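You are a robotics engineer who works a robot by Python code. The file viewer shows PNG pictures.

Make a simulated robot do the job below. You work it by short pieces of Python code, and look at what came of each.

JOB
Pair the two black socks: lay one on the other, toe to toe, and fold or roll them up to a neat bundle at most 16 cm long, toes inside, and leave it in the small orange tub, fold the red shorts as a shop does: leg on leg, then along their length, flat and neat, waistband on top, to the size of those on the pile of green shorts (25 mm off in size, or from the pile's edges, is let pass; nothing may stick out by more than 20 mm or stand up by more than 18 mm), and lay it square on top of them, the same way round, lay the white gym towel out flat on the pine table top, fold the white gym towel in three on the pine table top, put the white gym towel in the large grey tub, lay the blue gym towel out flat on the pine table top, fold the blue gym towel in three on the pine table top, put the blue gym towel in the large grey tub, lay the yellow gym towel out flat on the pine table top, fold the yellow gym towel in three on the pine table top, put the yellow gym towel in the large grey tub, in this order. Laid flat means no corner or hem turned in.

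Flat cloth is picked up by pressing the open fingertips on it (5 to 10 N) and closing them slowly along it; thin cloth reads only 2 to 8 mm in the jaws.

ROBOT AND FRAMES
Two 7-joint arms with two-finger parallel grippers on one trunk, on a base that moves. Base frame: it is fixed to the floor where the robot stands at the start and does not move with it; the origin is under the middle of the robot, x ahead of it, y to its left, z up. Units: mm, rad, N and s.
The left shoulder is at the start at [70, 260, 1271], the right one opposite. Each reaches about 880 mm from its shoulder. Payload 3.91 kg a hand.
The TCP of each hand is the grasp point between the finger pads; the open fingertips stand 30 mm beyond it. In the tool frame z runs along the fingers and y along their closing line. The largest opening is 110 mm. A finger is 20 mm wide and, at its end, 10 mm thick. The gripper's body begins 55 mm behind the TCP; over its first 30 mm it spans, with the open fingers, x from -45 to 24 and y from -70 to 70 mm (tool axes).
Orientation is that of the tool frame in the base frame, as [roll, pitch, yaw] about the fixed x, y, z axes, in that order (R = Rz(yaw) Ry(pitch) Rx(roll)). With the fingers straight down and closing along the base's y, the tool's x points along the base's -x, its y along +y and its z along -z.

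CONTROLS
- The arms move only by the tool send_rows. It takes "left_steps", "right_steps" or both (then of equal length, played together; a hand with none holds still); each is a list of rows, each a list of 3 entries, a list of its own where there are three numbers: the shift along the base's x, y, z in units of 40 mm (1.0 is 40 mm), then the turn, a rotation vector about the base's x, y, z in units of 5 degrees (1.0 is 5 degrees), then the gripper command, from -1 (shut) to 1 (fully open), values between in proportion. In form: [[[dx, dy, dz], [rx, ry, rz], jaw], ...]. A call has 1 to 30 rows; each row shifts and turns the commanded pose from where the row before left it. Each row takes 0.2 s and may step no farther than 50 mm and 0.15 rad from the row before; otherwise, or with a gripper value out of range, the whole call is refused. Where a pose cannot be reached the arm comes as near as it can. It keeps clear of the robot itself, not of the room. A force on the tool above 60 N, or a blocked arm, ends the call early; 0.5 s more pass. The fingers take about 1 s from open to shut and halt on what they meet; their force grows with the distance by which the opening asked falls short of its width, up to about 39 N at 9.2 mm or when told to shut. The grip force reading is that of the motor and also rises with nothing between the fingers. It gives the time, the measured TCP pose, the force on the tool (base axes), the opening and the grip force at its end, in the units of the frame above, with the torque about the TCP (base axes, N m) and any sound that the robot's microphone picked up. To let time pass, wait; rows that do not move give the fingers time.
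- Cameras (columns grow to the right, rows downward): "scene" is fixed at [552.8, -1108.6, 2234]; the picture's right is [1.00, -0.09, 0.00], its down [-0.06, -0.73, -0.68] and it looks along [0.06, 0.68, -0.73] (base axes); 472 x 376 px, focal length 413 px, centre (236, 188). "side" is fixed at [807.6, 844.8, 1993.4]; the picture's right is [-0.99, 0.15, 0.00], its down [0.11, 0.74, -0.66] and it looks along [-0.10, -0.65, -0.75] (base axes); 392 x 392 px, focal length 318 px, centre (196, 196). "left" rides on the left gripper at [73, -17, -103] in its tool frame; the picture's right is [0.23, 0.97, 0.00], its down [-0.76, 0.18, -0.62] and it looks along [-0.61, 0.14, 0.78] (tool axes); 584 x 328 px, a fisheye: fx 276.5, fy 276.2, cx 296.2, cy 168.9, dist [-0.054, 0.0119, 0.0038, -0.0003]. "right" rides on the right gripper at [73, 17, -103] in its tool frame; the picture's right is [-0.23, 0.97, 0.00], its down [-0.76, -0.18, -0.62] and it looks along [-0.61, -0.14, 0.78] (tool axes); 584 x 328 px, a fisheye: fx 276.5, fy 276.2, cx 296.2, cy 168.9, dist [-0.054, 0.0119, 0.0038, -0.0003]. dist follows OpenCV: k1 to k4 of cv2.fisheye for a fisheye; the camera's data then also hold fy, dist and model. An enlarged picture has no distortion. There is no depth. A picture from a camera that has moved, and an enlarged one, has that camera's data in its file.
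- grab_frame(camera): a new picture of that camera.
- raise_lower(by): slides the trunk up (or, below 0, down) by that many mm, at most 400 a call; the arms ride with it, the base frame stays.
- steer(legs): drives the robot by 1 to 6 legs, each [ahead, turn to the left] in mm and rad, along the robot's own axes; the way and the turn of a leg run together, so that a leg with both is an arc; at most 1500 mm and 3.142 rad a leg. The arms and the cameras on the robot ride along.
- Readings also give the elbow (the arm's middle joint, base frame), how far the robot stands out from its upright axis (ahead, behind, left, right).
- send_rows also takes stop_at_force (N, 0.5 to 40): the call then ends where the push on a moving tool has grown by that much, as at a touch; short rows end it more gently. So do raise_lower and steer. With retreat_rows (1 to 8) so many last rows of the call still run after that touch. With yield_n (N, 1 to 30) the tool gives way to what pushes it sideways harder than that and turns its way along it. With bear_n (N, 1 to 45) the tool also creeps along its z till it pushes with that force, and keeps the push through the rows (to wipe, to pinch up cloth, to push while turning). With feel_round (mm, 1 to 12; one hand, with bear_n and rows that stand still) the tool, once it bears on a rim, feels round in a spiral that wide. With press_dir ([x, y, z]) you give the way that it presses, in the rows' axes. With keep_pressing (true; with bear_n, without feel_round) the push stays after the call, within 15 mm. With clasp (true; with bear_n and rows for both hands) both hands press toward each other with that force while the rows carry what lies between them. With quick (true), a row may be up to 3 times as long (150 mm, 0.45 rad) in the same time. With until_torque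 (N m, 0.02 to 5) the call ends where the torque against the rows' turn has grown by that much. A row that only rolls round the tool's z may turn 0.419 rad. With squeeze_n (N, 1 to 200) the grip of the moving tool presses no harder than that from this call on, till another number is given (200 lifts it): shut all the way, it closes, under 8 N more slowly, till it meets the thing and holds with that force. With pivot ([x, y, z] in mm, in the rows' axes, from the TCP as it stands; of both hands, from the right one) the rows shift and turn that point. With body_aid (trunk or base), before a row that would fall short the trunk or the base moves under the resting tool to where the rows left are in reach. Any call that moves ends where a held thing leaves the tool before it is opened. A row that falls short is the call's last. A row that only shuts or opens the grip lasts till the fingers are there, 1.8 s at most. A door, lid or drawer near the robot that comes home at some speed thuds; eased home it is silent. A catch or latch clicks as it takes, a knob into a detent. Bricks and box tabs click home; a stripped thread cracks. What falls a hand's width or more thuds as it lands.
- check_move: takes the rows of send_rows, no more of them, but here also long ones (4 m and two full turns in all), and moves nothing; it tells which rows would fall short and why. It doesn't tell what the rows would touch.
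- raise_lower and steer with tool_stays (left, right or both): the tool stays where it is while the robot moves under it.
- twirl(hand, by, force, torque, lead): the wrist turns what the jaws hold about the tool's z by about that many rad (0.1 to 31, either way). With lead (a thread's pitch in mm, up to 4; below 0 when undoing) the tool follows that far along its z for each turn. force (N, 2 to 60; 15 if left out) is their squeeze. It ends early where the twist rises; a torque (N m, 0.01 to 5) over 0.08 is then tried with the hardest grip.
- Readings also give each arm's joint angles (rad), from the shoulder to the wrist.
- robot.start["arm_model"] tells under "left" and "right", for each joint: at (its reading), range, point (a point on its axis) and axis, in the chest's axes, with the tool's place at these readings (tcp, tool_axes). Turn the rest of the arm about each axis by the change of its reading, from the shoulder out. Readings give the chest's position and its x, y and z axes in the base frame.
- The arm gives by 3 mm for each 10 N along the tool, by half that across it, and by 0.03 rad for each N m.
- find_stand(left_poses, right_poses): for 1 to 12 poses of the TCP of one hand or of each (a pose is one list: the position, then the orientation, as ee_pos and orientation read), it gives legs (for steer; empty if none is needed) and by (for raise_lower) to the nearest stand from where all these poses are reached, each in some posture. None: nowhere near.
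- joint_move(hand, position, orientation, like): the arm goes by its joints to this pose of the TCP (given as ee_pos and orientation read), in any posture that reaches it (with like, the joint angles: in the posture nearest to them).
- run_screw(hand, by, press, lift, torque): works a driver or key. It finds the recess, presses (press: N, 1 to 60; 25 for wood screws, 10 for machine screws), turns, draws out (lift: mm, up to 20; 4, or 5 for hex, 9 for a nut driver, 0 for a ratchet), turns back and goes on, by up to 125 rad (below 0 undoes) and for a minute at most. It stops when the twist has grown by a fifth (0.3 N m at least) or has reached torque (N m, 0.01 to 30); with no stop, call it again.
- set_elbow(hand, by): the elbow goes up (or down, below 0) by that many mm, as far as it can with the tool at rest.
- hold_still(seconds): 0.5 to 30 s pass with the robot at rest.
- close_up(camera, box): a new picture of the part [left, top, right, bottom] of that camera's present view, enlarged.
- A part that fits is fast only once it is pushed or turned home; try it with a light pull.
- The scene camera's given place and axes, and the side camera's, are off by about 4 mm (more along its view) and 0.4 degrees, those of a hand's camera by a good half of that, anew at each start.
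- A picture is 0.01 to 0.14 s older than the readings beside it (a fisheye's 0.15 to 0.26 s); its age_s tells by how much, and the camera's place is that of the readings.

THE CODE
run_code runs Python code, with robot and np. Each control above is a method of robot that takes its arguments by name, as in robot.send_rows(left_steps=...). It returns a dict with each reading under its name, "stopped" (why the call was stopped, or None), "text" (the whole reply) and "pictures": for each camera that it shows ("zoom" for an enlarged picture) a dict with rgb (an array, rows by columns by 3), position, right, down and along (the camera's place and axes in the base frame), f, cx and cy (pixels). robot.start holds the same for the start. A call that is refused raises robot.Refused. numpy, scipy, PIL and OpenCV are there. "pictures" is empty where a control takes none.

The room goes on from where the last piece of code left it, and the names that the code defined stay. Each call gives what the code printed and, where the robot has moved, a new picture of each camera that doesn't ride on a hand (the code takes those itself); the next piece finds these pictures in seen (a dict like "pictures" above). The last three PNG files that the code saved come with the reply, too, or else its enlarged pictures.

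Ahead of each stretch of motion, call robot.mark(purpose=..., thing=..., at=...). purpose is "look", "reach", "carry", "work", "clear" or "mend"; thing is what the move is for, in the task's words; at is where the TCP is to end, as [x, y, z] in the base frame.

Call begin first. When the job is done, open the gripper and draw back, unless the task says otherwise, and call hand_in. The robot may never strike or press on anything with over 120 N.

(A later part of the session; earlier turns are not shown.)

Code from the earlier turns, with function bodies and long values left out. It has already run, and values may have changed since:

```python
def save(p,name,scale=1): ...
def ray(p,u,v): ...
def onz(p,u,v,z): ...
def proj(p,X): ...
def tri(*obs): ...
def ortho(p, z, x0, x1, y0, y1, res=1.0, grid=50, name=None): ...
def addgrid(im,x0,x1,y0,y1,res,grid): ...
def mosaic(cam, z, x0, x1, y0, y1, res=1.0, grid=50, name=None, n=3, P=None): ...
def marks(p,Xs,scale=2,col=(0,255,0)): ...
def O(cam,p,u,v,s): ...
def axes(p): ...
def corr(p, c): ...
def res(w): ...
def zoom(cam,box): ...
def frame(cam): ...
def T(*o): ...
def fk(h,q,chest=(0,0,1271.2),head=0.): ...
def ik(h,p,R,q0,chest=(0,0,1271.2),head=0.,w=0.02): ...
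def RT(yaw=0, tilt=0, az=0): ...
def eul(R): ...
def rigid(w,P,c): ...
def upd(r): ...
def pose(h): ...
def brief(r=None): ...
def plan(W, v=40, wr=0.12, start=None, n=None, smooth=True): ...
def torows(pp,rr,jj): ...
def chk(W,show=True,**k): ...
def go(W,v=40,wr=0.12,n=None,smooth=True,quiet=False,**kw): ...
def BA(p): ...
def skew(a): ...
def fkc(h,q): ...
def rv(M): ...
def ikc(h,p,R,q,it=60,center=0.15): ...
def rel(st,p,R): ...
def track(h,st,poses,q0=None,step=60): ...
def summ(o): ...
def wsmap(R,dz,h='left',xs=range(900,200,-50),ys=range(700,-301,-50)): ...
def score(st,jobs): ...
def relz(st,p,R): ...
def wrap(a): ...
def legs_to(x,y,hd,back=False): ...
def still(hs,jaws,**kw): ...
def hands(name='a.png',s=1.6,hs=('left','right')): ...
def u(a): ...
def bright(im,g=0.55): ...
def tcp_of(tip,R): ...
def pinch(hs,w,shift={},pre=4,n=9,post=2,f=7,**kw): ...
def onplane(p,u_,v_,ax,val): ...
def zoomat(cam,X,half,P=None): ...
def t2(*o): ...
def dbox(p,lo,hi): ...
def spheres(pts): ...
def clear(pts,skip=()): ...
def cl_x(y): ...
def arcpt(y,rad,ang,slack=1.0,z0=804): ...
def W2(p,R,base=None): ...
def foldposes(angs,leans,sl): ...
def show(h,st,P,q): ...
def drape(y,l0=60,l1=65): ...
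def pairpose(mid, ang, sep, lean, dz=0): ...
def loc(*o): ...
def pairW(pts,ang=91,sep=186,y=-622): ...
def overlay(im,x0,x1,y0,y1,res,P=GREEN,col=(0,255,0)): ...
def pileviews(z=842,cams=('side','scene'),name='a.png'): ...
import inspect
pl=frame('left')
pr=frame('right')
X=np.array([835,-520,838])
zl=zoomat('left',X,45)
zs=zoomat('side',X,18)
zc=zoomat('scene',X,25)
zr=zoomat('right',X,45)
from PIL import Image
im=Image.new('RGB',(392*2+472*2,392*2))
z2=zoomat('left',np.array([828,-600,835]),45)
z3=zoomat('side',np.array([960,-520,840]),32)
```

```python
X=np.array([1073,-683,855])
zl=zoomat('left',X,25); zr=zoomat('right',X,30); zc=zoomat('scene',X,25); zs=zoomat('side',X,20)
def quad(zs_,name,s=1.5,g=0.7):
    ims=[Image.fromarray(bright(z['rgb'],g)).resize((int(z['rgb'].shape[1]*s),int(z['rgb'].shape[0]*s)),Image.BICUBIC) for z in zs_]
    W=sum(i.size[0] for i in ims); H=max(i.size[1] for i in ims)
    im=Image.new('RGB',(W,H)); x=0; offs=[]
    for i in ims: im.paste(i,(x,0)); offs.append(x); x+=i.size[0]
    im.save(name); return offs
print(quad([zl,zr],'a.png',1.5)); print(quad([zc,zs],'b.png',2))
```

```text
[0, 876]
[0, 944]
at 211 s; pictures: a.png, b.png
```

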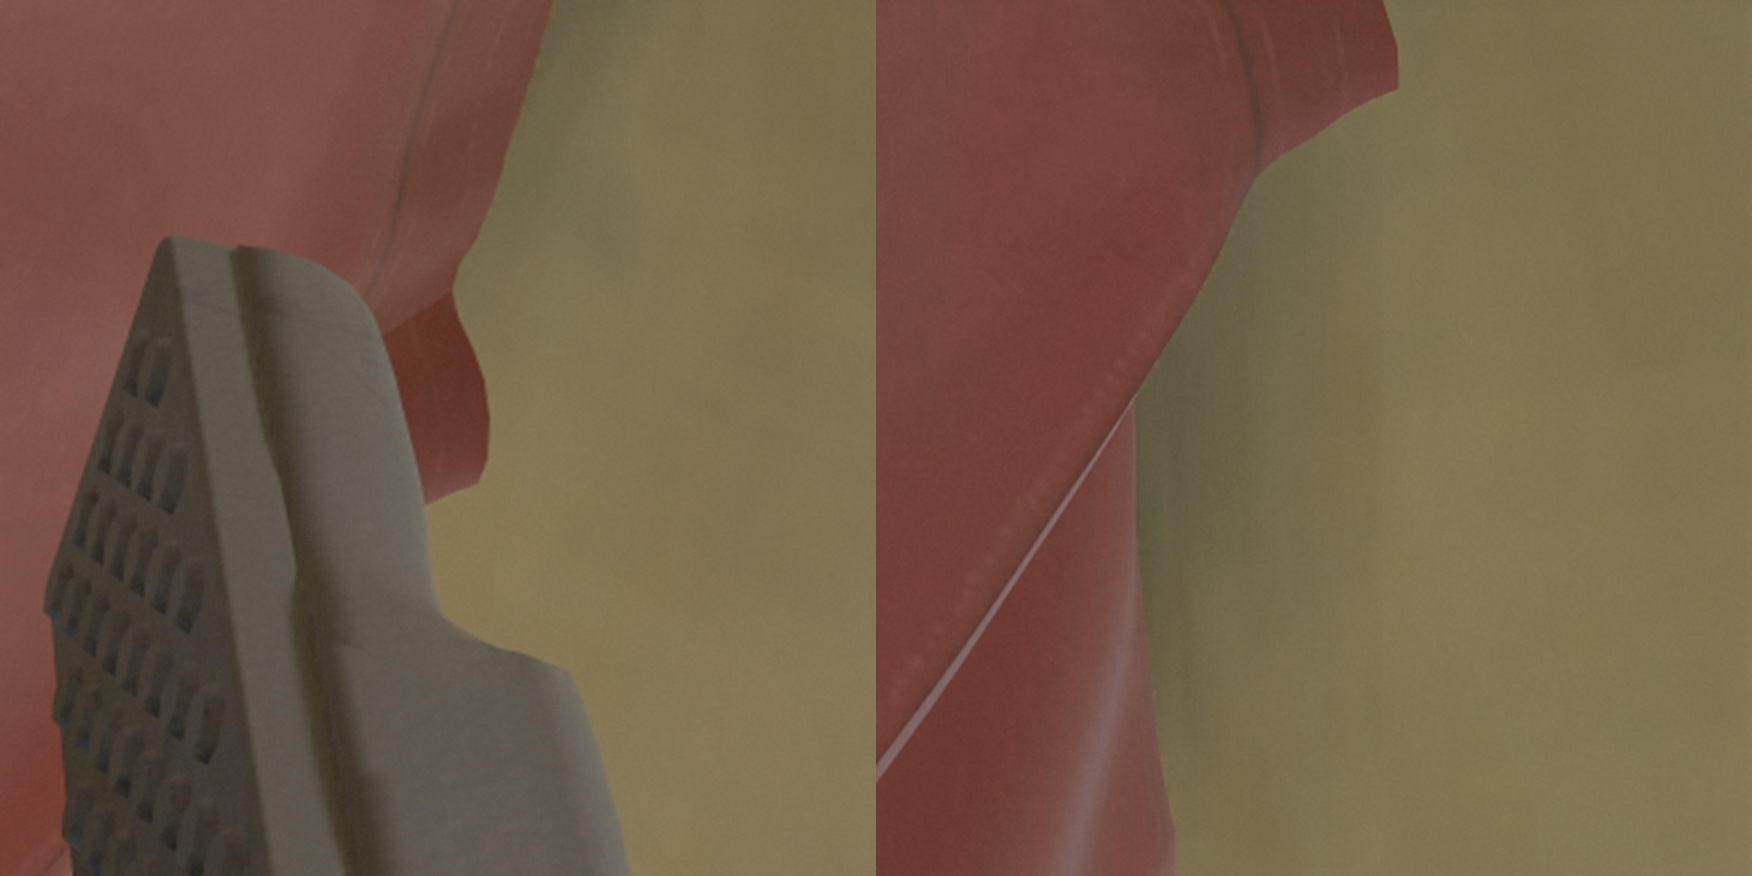

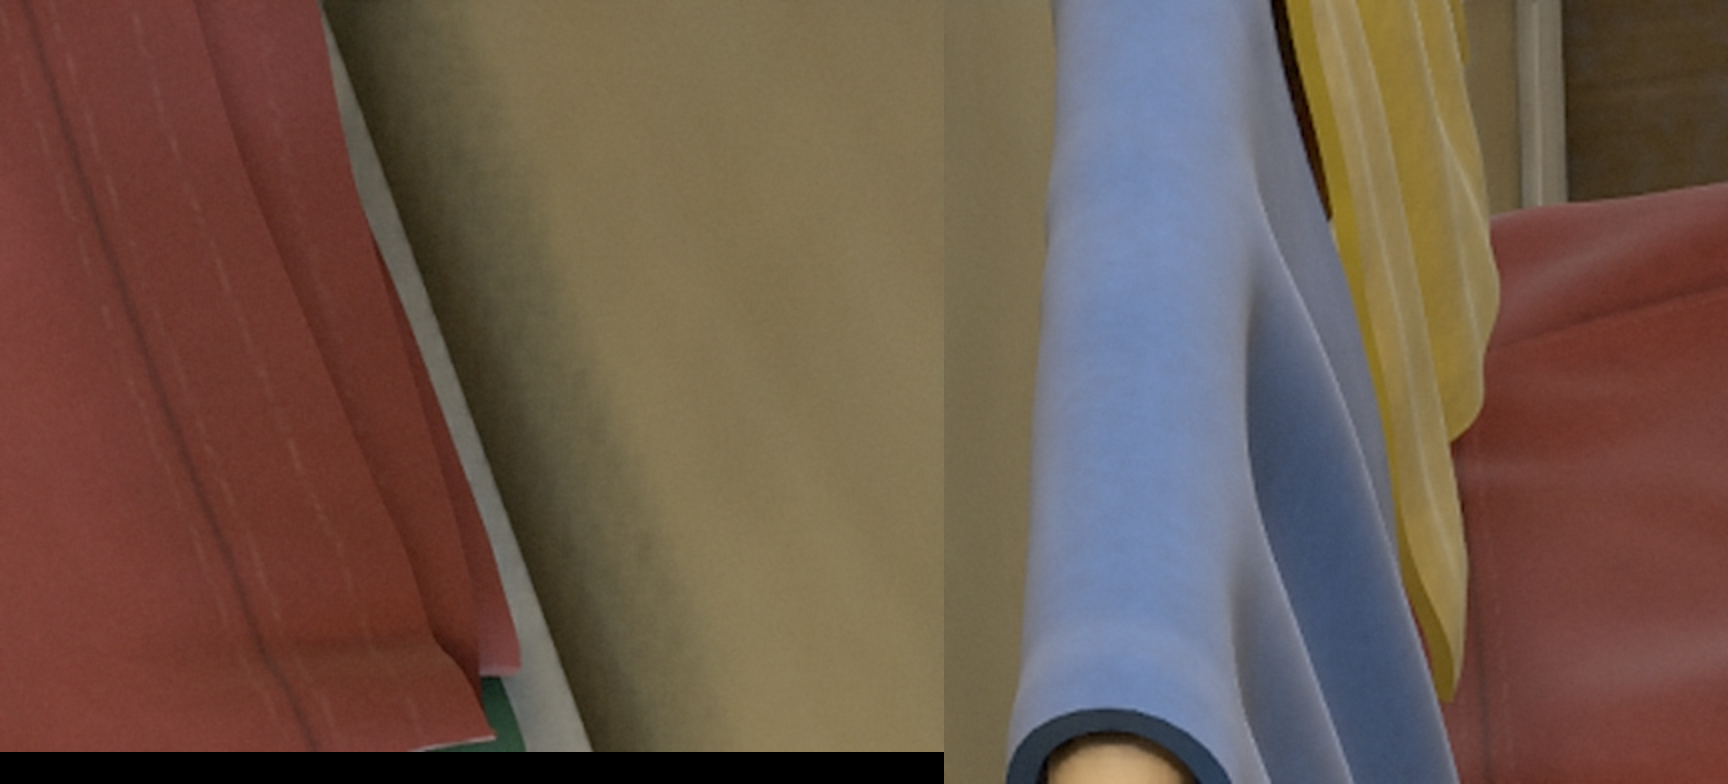

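```python
print('waist outer corner', t2((zl,478,484,1.5),(zr,1398-876,89,1.5)))
print('waist outer corner', t2((zl,478,484,1.5),(zr,1398-876,89,1.5),(zc,494,738,2)))
print('seam end', t2((zr,1255-876,178,1.5),(zc,315,750,2)))
X=np.array([1070,-495,850])
zl=zoomat('left',X,30); zc=zoomat('scene',X,20)
print(quad([zl,zc],'a.png',1.8))
X=np.array([940,-775,845])
zr=zoomat('right',X,70); zs=zoomat('side',X,24)
print(quad([zr,zs],'b.png',1.8))
```

```text
waist outer corner (array([1073., -684.,  865.]), array([0.6, 0.6]))
waist outer corner (array([1074., -683.,  865.]), array([1.7, 0.6, 2.2]))
seam end (array([1037., -683.,  862.]), array([3.7, 3.7]))
[0, 1051]
[0, 1051]
at 211 s; pictures: a.png, b.png
```

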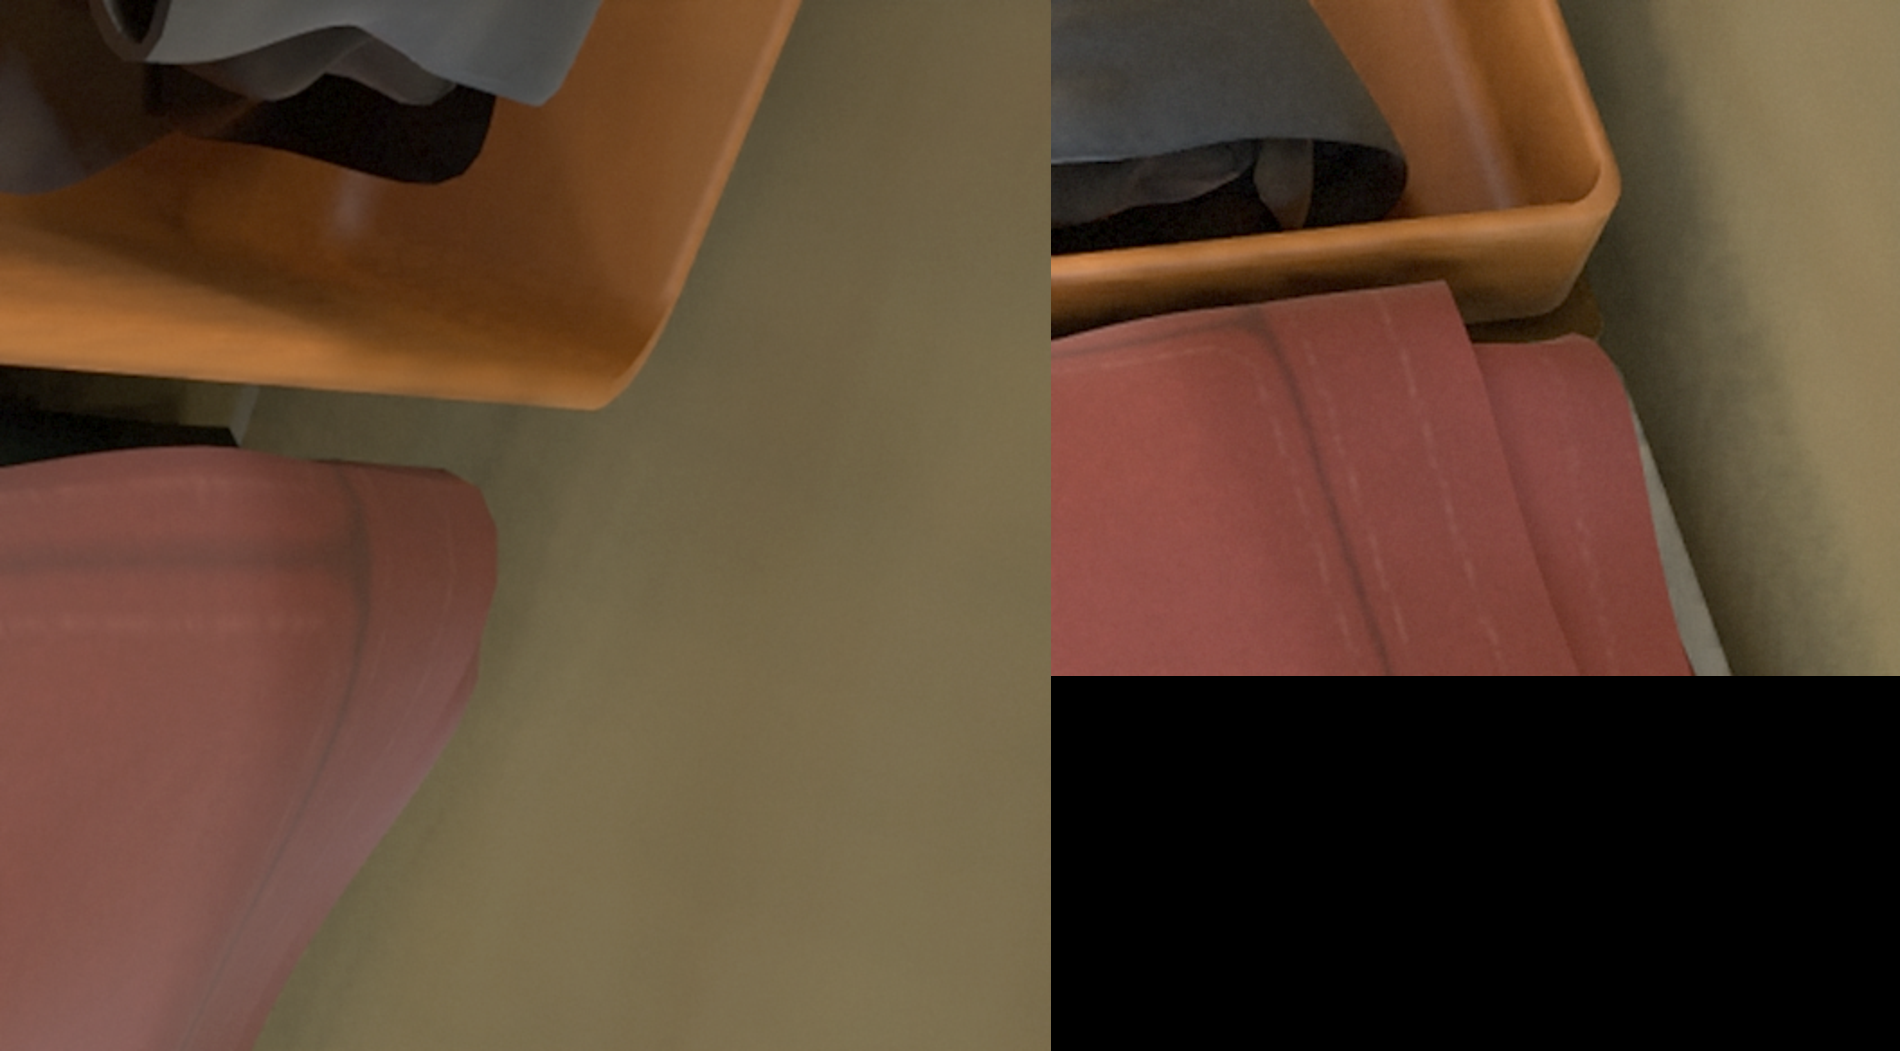

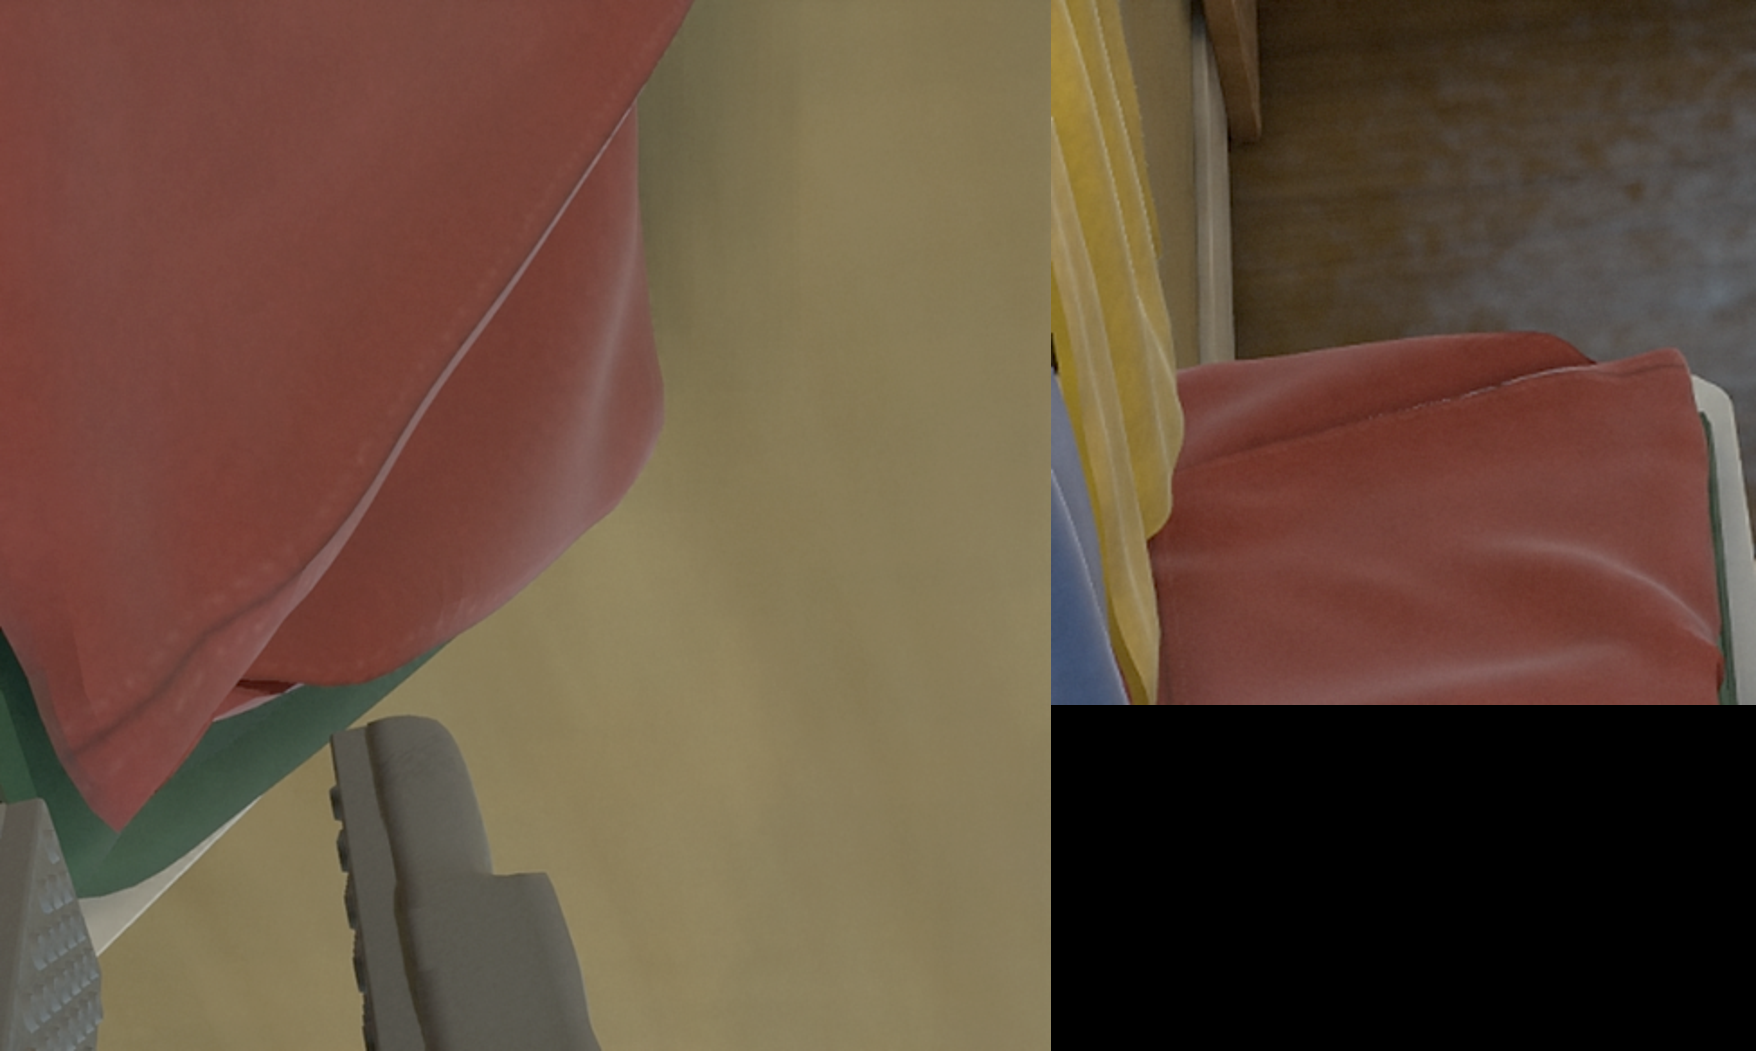

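```python
print('junction', t2((zl,365,550,1.8),(zc,1262-1051,318,1.8)))
print('outer fold corner', t2((zr,120,830,1.8),(zs,1672-1051,349,1.8)))
print('seam end at fold', t2((zr,68,760,1.8),(zs,1690-1051,368,1.8)))
print('leg bulge', t2((zr,662,420,1.8),(zs,1530-1051,332,1.8)))
print('cross', t2((zr,240,683,1.8),(zs,1596-1051,363,1.8)))
# curve-to-curve: waistband seam line in left cam vs scene cam
def epi(pa,ua,va,sa,pb,zs_=range(830,876,5),sb=1):
    return [(z,np.round(np.array(proj(pb,onz(pa,ua/sa,va/sa,z)))*sb,0)) for z in zs_]
X=np.array([1040,-590,850])
zl=zoomat('left',X,62); zc=zoomat('scene',X,42); zr=zoomat('right',X,75)
print(quad([zl,zr],'a.png',1.6)); print(quad([zc],'b.png',3))
```

```text
junction (array([1026., -490.,  851.]), array([2.1, 2.1]))
outer fold corner (array([ 832., -762.,  844.]), array([0.8, 0.8]))
seam end at fold (array([ 825., -746.,  845.]), array([1.2, 1.2]))
leg bulge (array([ 887., -717.,  902.]), array([8.8, 8.8]))
cross (array([ 863., -752.,  848.]), array([0.4, 0.4]))
[0, 934]
[0]
at 211 s; pictures: a.png, b.png
```

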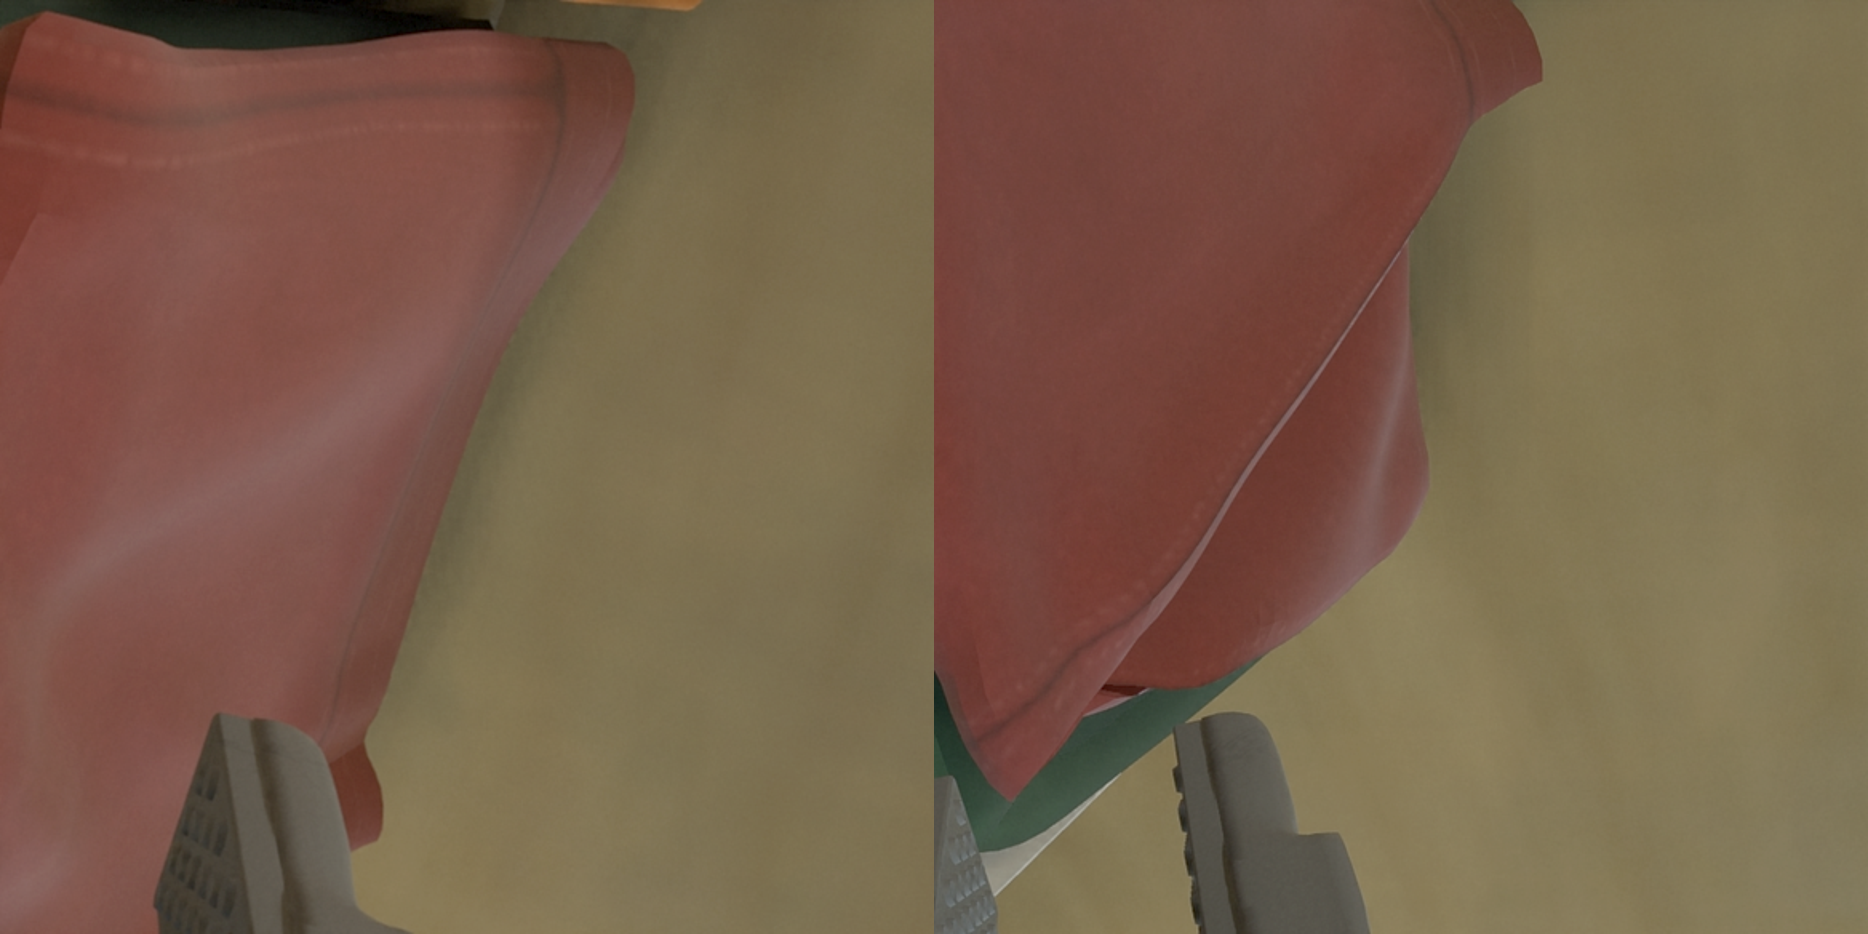

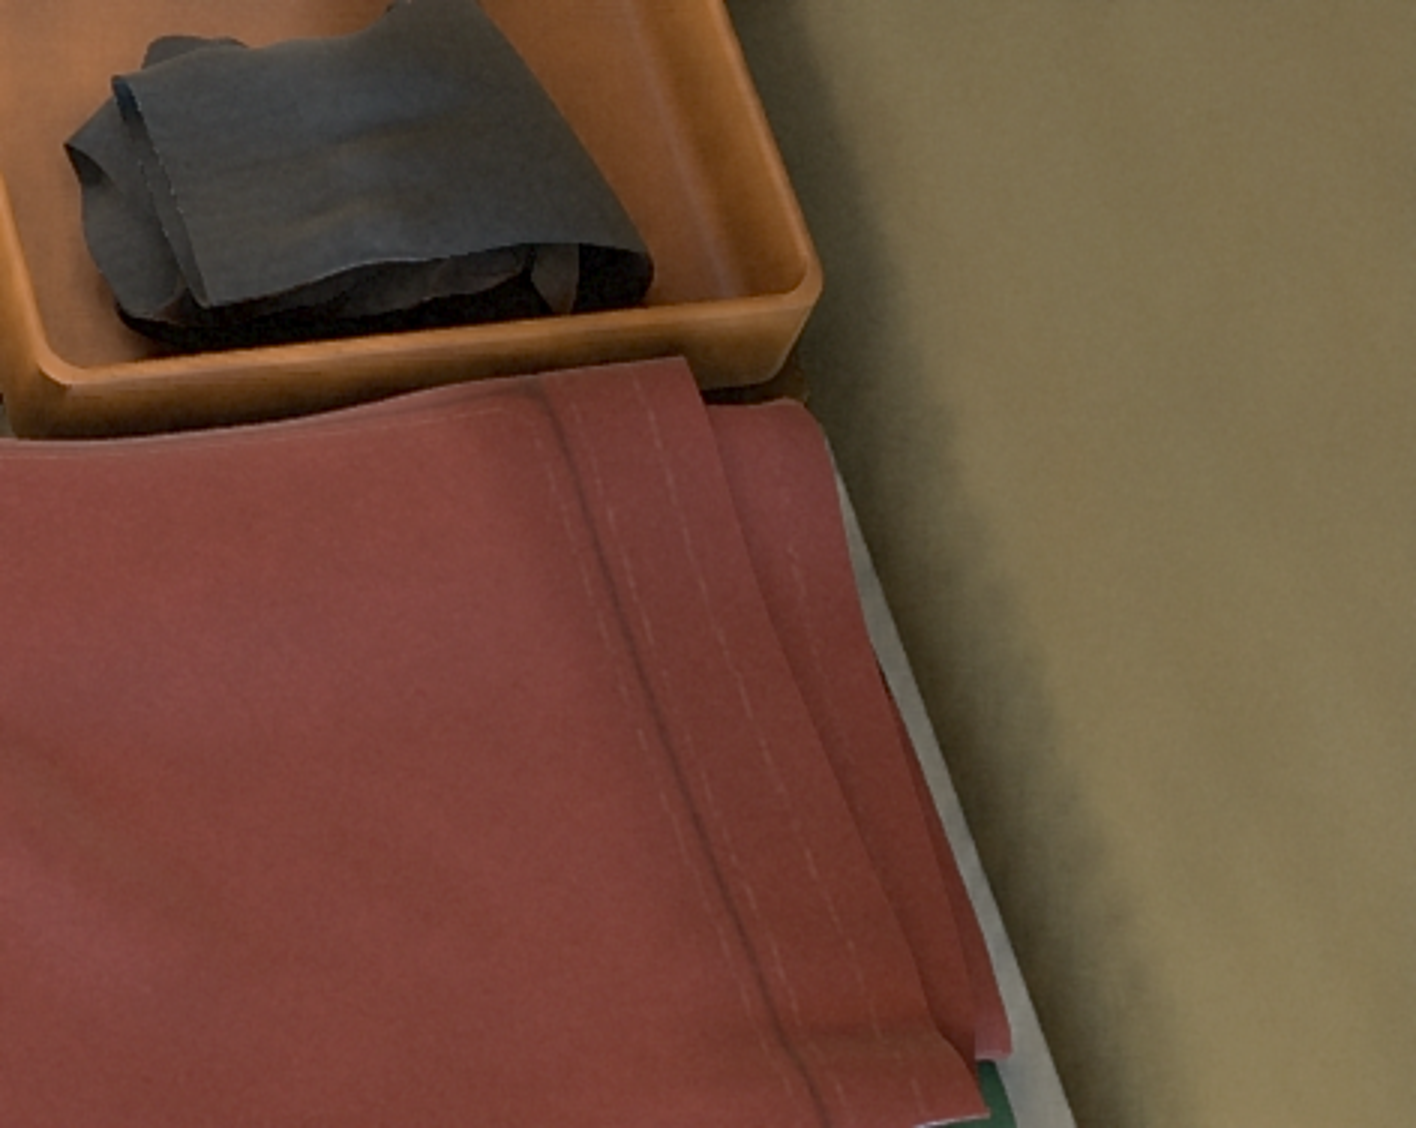

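```python
for (uu,vv) in [(1430,478),(1410,250),(1392,552),(1265,657),(1200,688),(1150,690)]:
    print((uu,vv),[np.round(onz(zr,(uu-934)/1.6,vv/1.6,z)[:2]).tolist() for z in (830,840,850,860,870)])
for (uu,vv) in [(1530,332),(1560,342),(1400,342),(1300,357),(1190,370)]:
    print('side',(uu,vv),[np.round(onz(zs,(uu-1051)/1.8,vv/1.8,z)[:2]).tolist() for z in (830,840,850,860,870)])
```

```text
(1430, 478) [[1072.0, -784.0], [1049.0, -776.0], [1026.0, -768.0], [1003.0, -760.0], [979.0, -752.0]]
(1410, 250) [[1066.0, -717.0], [1043.0, -713.0], [1020.0, -709.0], [998.0, -705.0], [975.0, -700.0]]
(1392, 552) [[1041.0, -795.0], [1019.0, -787.0], [998.0, -778.0], [976.0, -769.0], [955.0, -761.0]]
(1265, 657) [[957.0, -791.0], [940.0, -782.0], [923.0, -774.0], [907.0, -766.0], [890.0, -757.0]]
(1200, 688) [[923.0, -783.0], [908.0, -775.0], [894.0, -767.0], [879.0, -760.0], [864.0, -752.0]]
(1150, 690) [[902.0, -773.0], [888.0, -766.0], [875.0, -759.0], [861.0, -751.0], [848.0, -744.0]]
side (1530, 332) [[890.0, -803.0], [889.0, -789.0], [889.0, -775.0], [888.0, -761.0], [887.0, -746.0]]
side (1560, 342) [[878.0, -794.0], [877.0, -780.0], [877.0, -766.0], [876.0, -752.0], [876.0, -738.0]]
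side (1400, 342) [[943.0, -804.0], [942.0, -790.0], [941.0, -776.0], [940.0, -761.0], [939.0, -747.0]]
side (1300, 357) [[984.0, -800.0], [983.0, -785.0], [981.0, -771.0], [980.0, -757.0], [978.0, -743.0]]
side (1190, 370) [[1029.0, -797.0], [1027.0, -783.0], [1025.0, -769.0], [1023.0, -755.0], [1022.0, -741.0]]
at 211 s; pictures: none, as the robot has not moved
```

```python
Rp=RT(-180,45,0)
print(np.round(Rp,2))
tl=np.array([1052,-508,885.]); tr=np.array([1060,-672,885.])
W={'left':[(tcp_of(tl,Rp),Rp,8)],'right':[(tcp_of(tr,Rp),Rp,8)]}
print(chk(W))
W2_={'left':W['left']+[(tcp_of(tl-[0,0,50],Rp),Rp,8)],'right':W['right']+[(tcp_of(tr-[0,0,50],Rp),Rp,8)]}
print(chk(W2_))
```

```text
[[ 0.71  0.    0.71]
 [ 0.   -1.    0.  ]
 [ 0.71  0.   -0.71]]
14 rows: every row is in reach
{'stopped': None, 'text': 'every row is in reach', 'every row is in reach': '', 'pictures': {}}
16 rows: every row is in reach
{'stopped': None, 'text': 'every row is in reach', 'every row is in reach': '', 'pictures': {}}
at 211 s; pictures: scene, side
```

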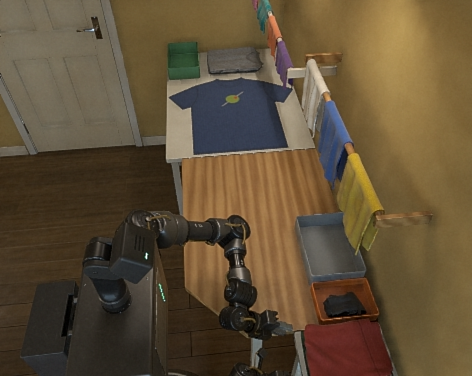

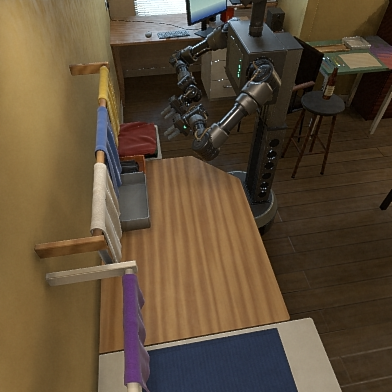

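```python
robot.mark(purpose='work',thing='red shorts (pat the waistband flat)',at=[1039,-672,860])
r=go(W,v=32)
hands('a.png',1.6)
```

```text
t 215.1 stopped: None | base [262.5, -626.2, 0.037] chest z 1291.2
  left [1031.2, -507.3, 905.6] [-179.6  -45.    -0.2] F [0.1, 2.2, 0.4] w 8.1 gf 0.0 elb [694.0, -351.0, 1200.0] q [ 1.36  0.09 -1.93  0.89 -0.57 -0.5  -0.88]
  right [1039.0, -673.3, 905.6] [-1.796e+02 -4.530e+01 -1.000e-01] F [-0.4, -0.6, 0.2] w 8.3 gf 0.0 elb [646.0, -847.0, 1068.0] q [ 0.88 -0.02 -0.81  0.87 -0.07 -0.96 -2.26]
  >> left joints allow a turn about the tool's z of: [2.618, -4.887] | right joints allow a turn about the tool's z of: [1.571, -2.618]
  off: {'left': [0.4, 0.7, -0.6], 'right': [0.2, -1.3, -0.6]} 14 rows
at 215 s; pictures: scene, side, a.png
```

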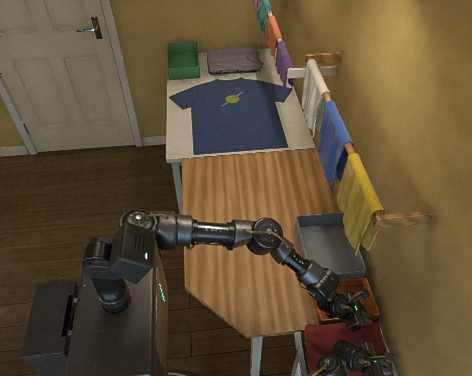

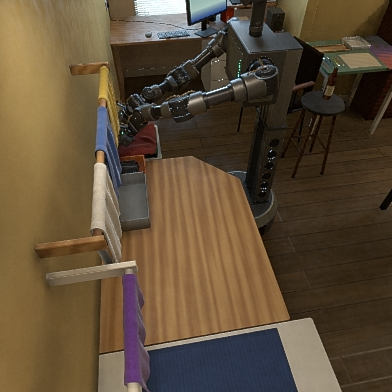

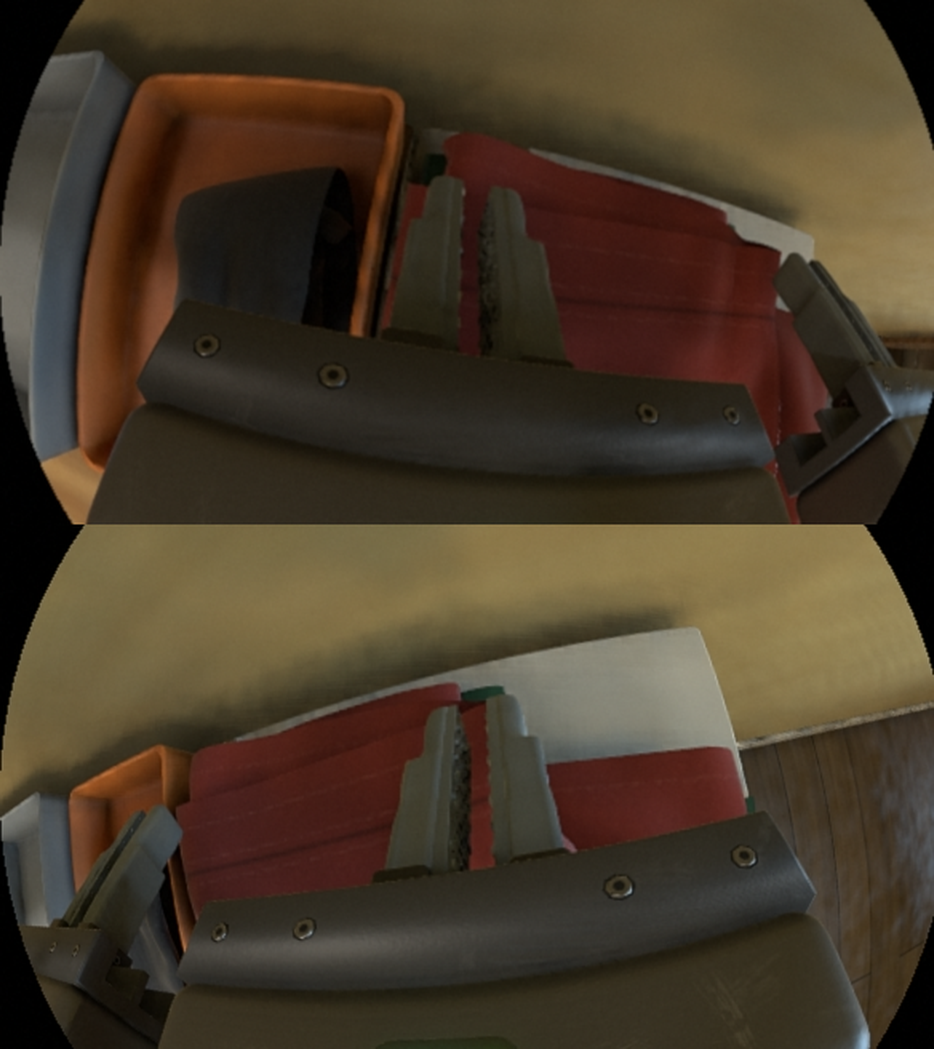

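```python
zl=zoomat('left',np.array([1050,-670,850]),45); zr=zoomat('right',np.array([1050,-510,850]),45)
print(quad([zl,zr],'a.png',1.6))
zl2=zoomat('left',np.array([1060,-510,850]),80); zr2=zoomat('right',np.array([1050,-720,850]),110)
print(quad([zl2,zr2],'b.png',1.6))
```

```text
[0, 934]
[0, 934]
at 215 s; pictures: a.png, b.png
```

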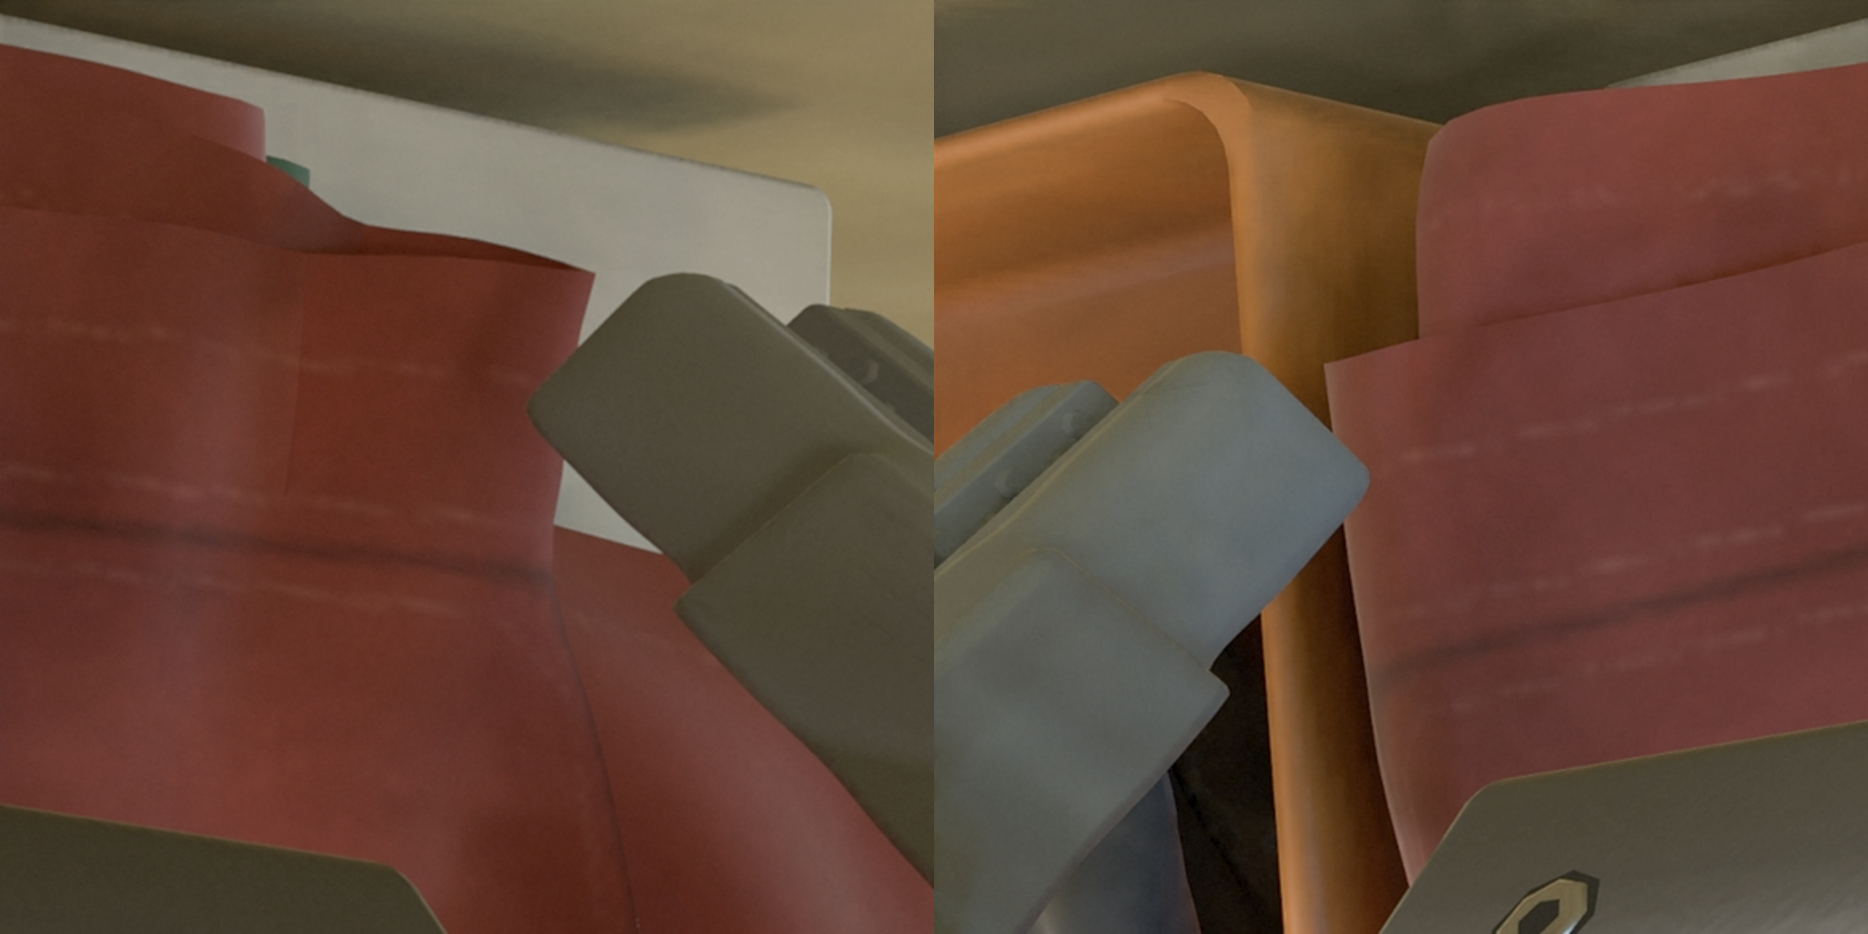

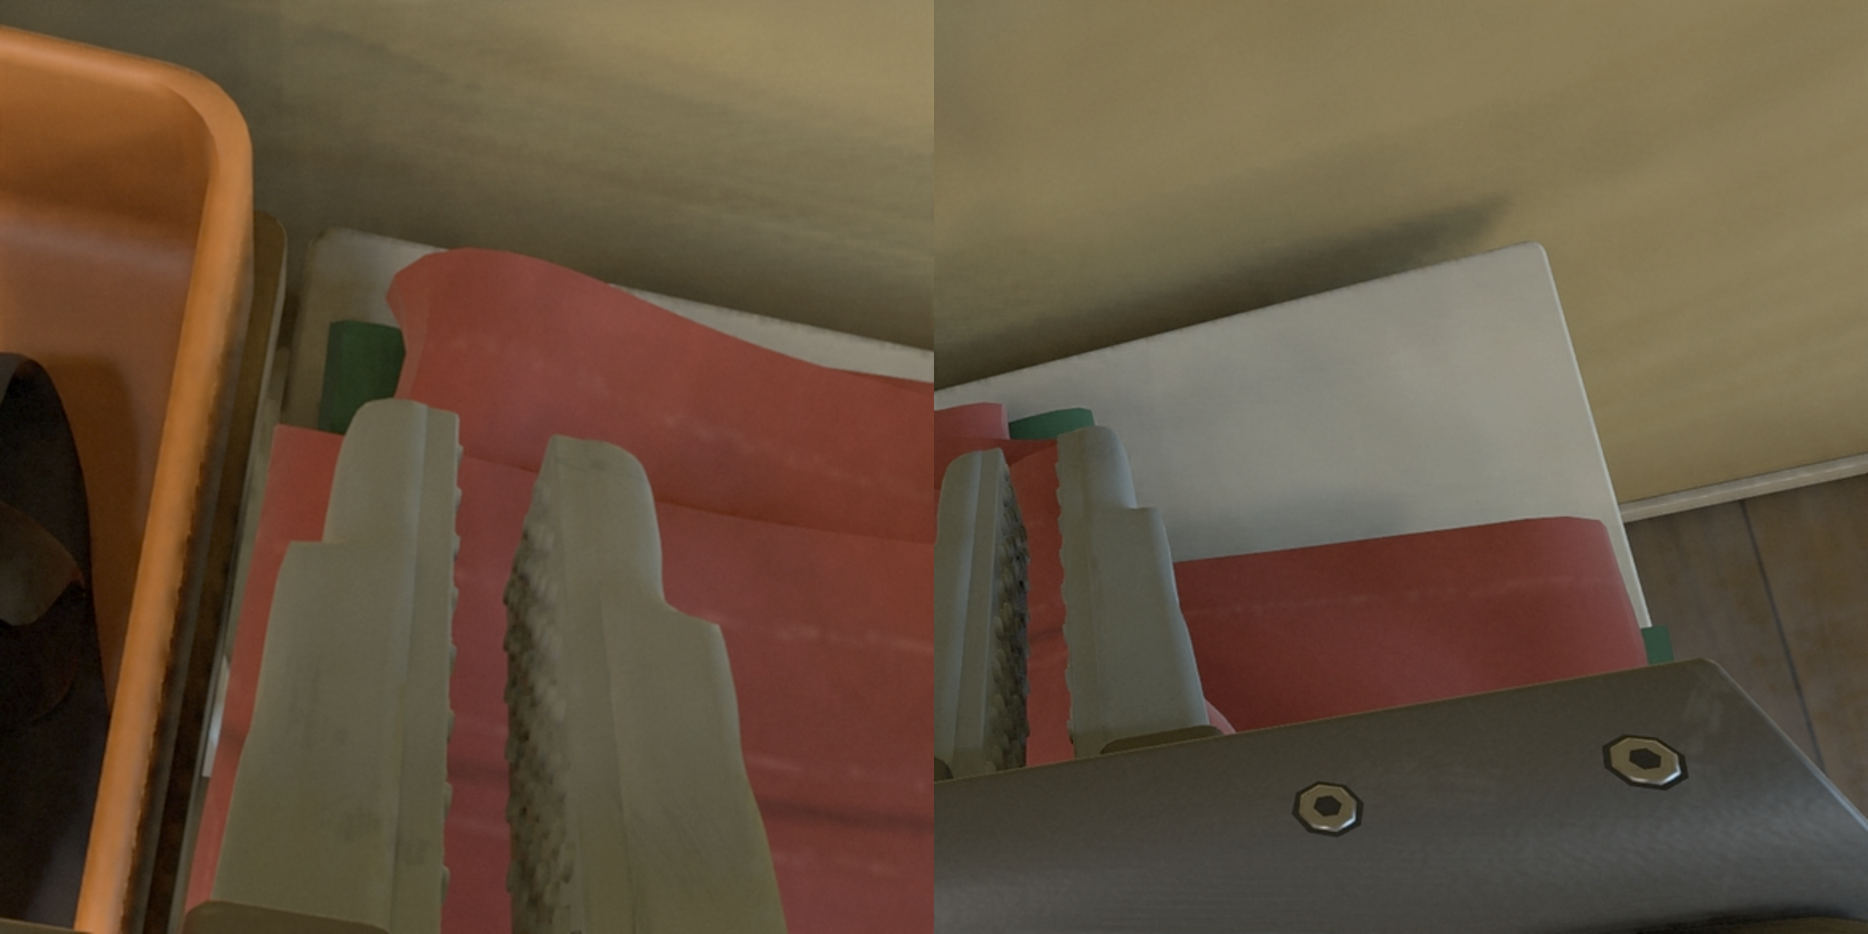

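```python
print('seam corner', t2((zl2,275,425,1.6),(zr,1325-934,364,1.6)))
print('inner seam corner', t2((zl2,440,250,1.6),(zr,1450-934,120,1.6)))
W={'left':[(tcp_of(np.array([1054,-506,851.]),Rp),Rp,8)],'right':[(tcp_of(np.array([1062,-674,851.]),Rp),Rp,8)]}
r=go(W,v=12)
r=robot.send_rows(left_steps=[[[0,0,0],[0,0,0],8/55-1]]*5,right_steps=[[[0,0,0],[0,0,0],8/55-1]]*5,bear_n=4,press_dir=[0,0,-1]); upd(r); brief()
hands('a.png',1.6)
```

```text
seam corner (array([1065., -484.,  847.]), array([0.1, 0.1]))
inner seam corner (array([1096., -501.,  843.]), array([0.4, 0.4]))
t 216.9 stopped: None | base [262.5, -626.2, 0.037] chest z 1291.2
  left [1032.7, -506.5, 873.1] [180.  -45.2   0. ] F [0.2, 1.9, 1.0] w 8.1 gf 0.1 elb [687.0, -365.0, 1175.0] q [ 1.29  0.05 -1.96  0.78 -0.49 -0.45 -0.92]
  right [1041.4, -673.4, 872.2] [ 1.796e+02 -4.520e+01 -1.000e-01] F [-0.6, -0.8, 0.4] w 8.3 gf 0.1 elb [647.0, -830.0, 1072.0] q [ 0.9  -0.06 -0.85  0.7  -0.03 -0.84 -2.24]
  >> left joints allow a turn about the tool's z of: [2.618, -4.712] | right joints allow a turn about the tool's z of: [1.571, -2.618]
  off: {'left': [-0.1, -0.5, 0.9], 'right': [0.6, 0.6, -0.0]} 3 rows
t 218.4 stopped: None | base [262.5, -626.2, 0.037] chest z 1291.2
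  left [1032.3, -506.5, 870.2] [-179.9  -45.2    0. ] F [0.3, 1.7, 1.3] w 8.1 gf 0.1 elb [687.0, -366.0, 1173.0] q [ 1.28  0.05 -1.96  0.76 -0.48 -0.45 -0.93]
  right [1041.1, -673.2, 868.0] [ 1.796e+02 -4.530e+01 -1.000e-01] F [-1.0, -1.0, 3.0] w 8.3 gf 0.2 elb [647.0, -827.0, 1073.0] q [ 0.9  -0.07 -0.86  0.68 -0.02 -0.82 -2.24]
  >> left joints allow a turn about the tool's z of: [2.618, -4.712] | right joints allow a turn about the tool's z of: [1.745, -2.618]
at 218 s; pictures: scene, side, a.png
```

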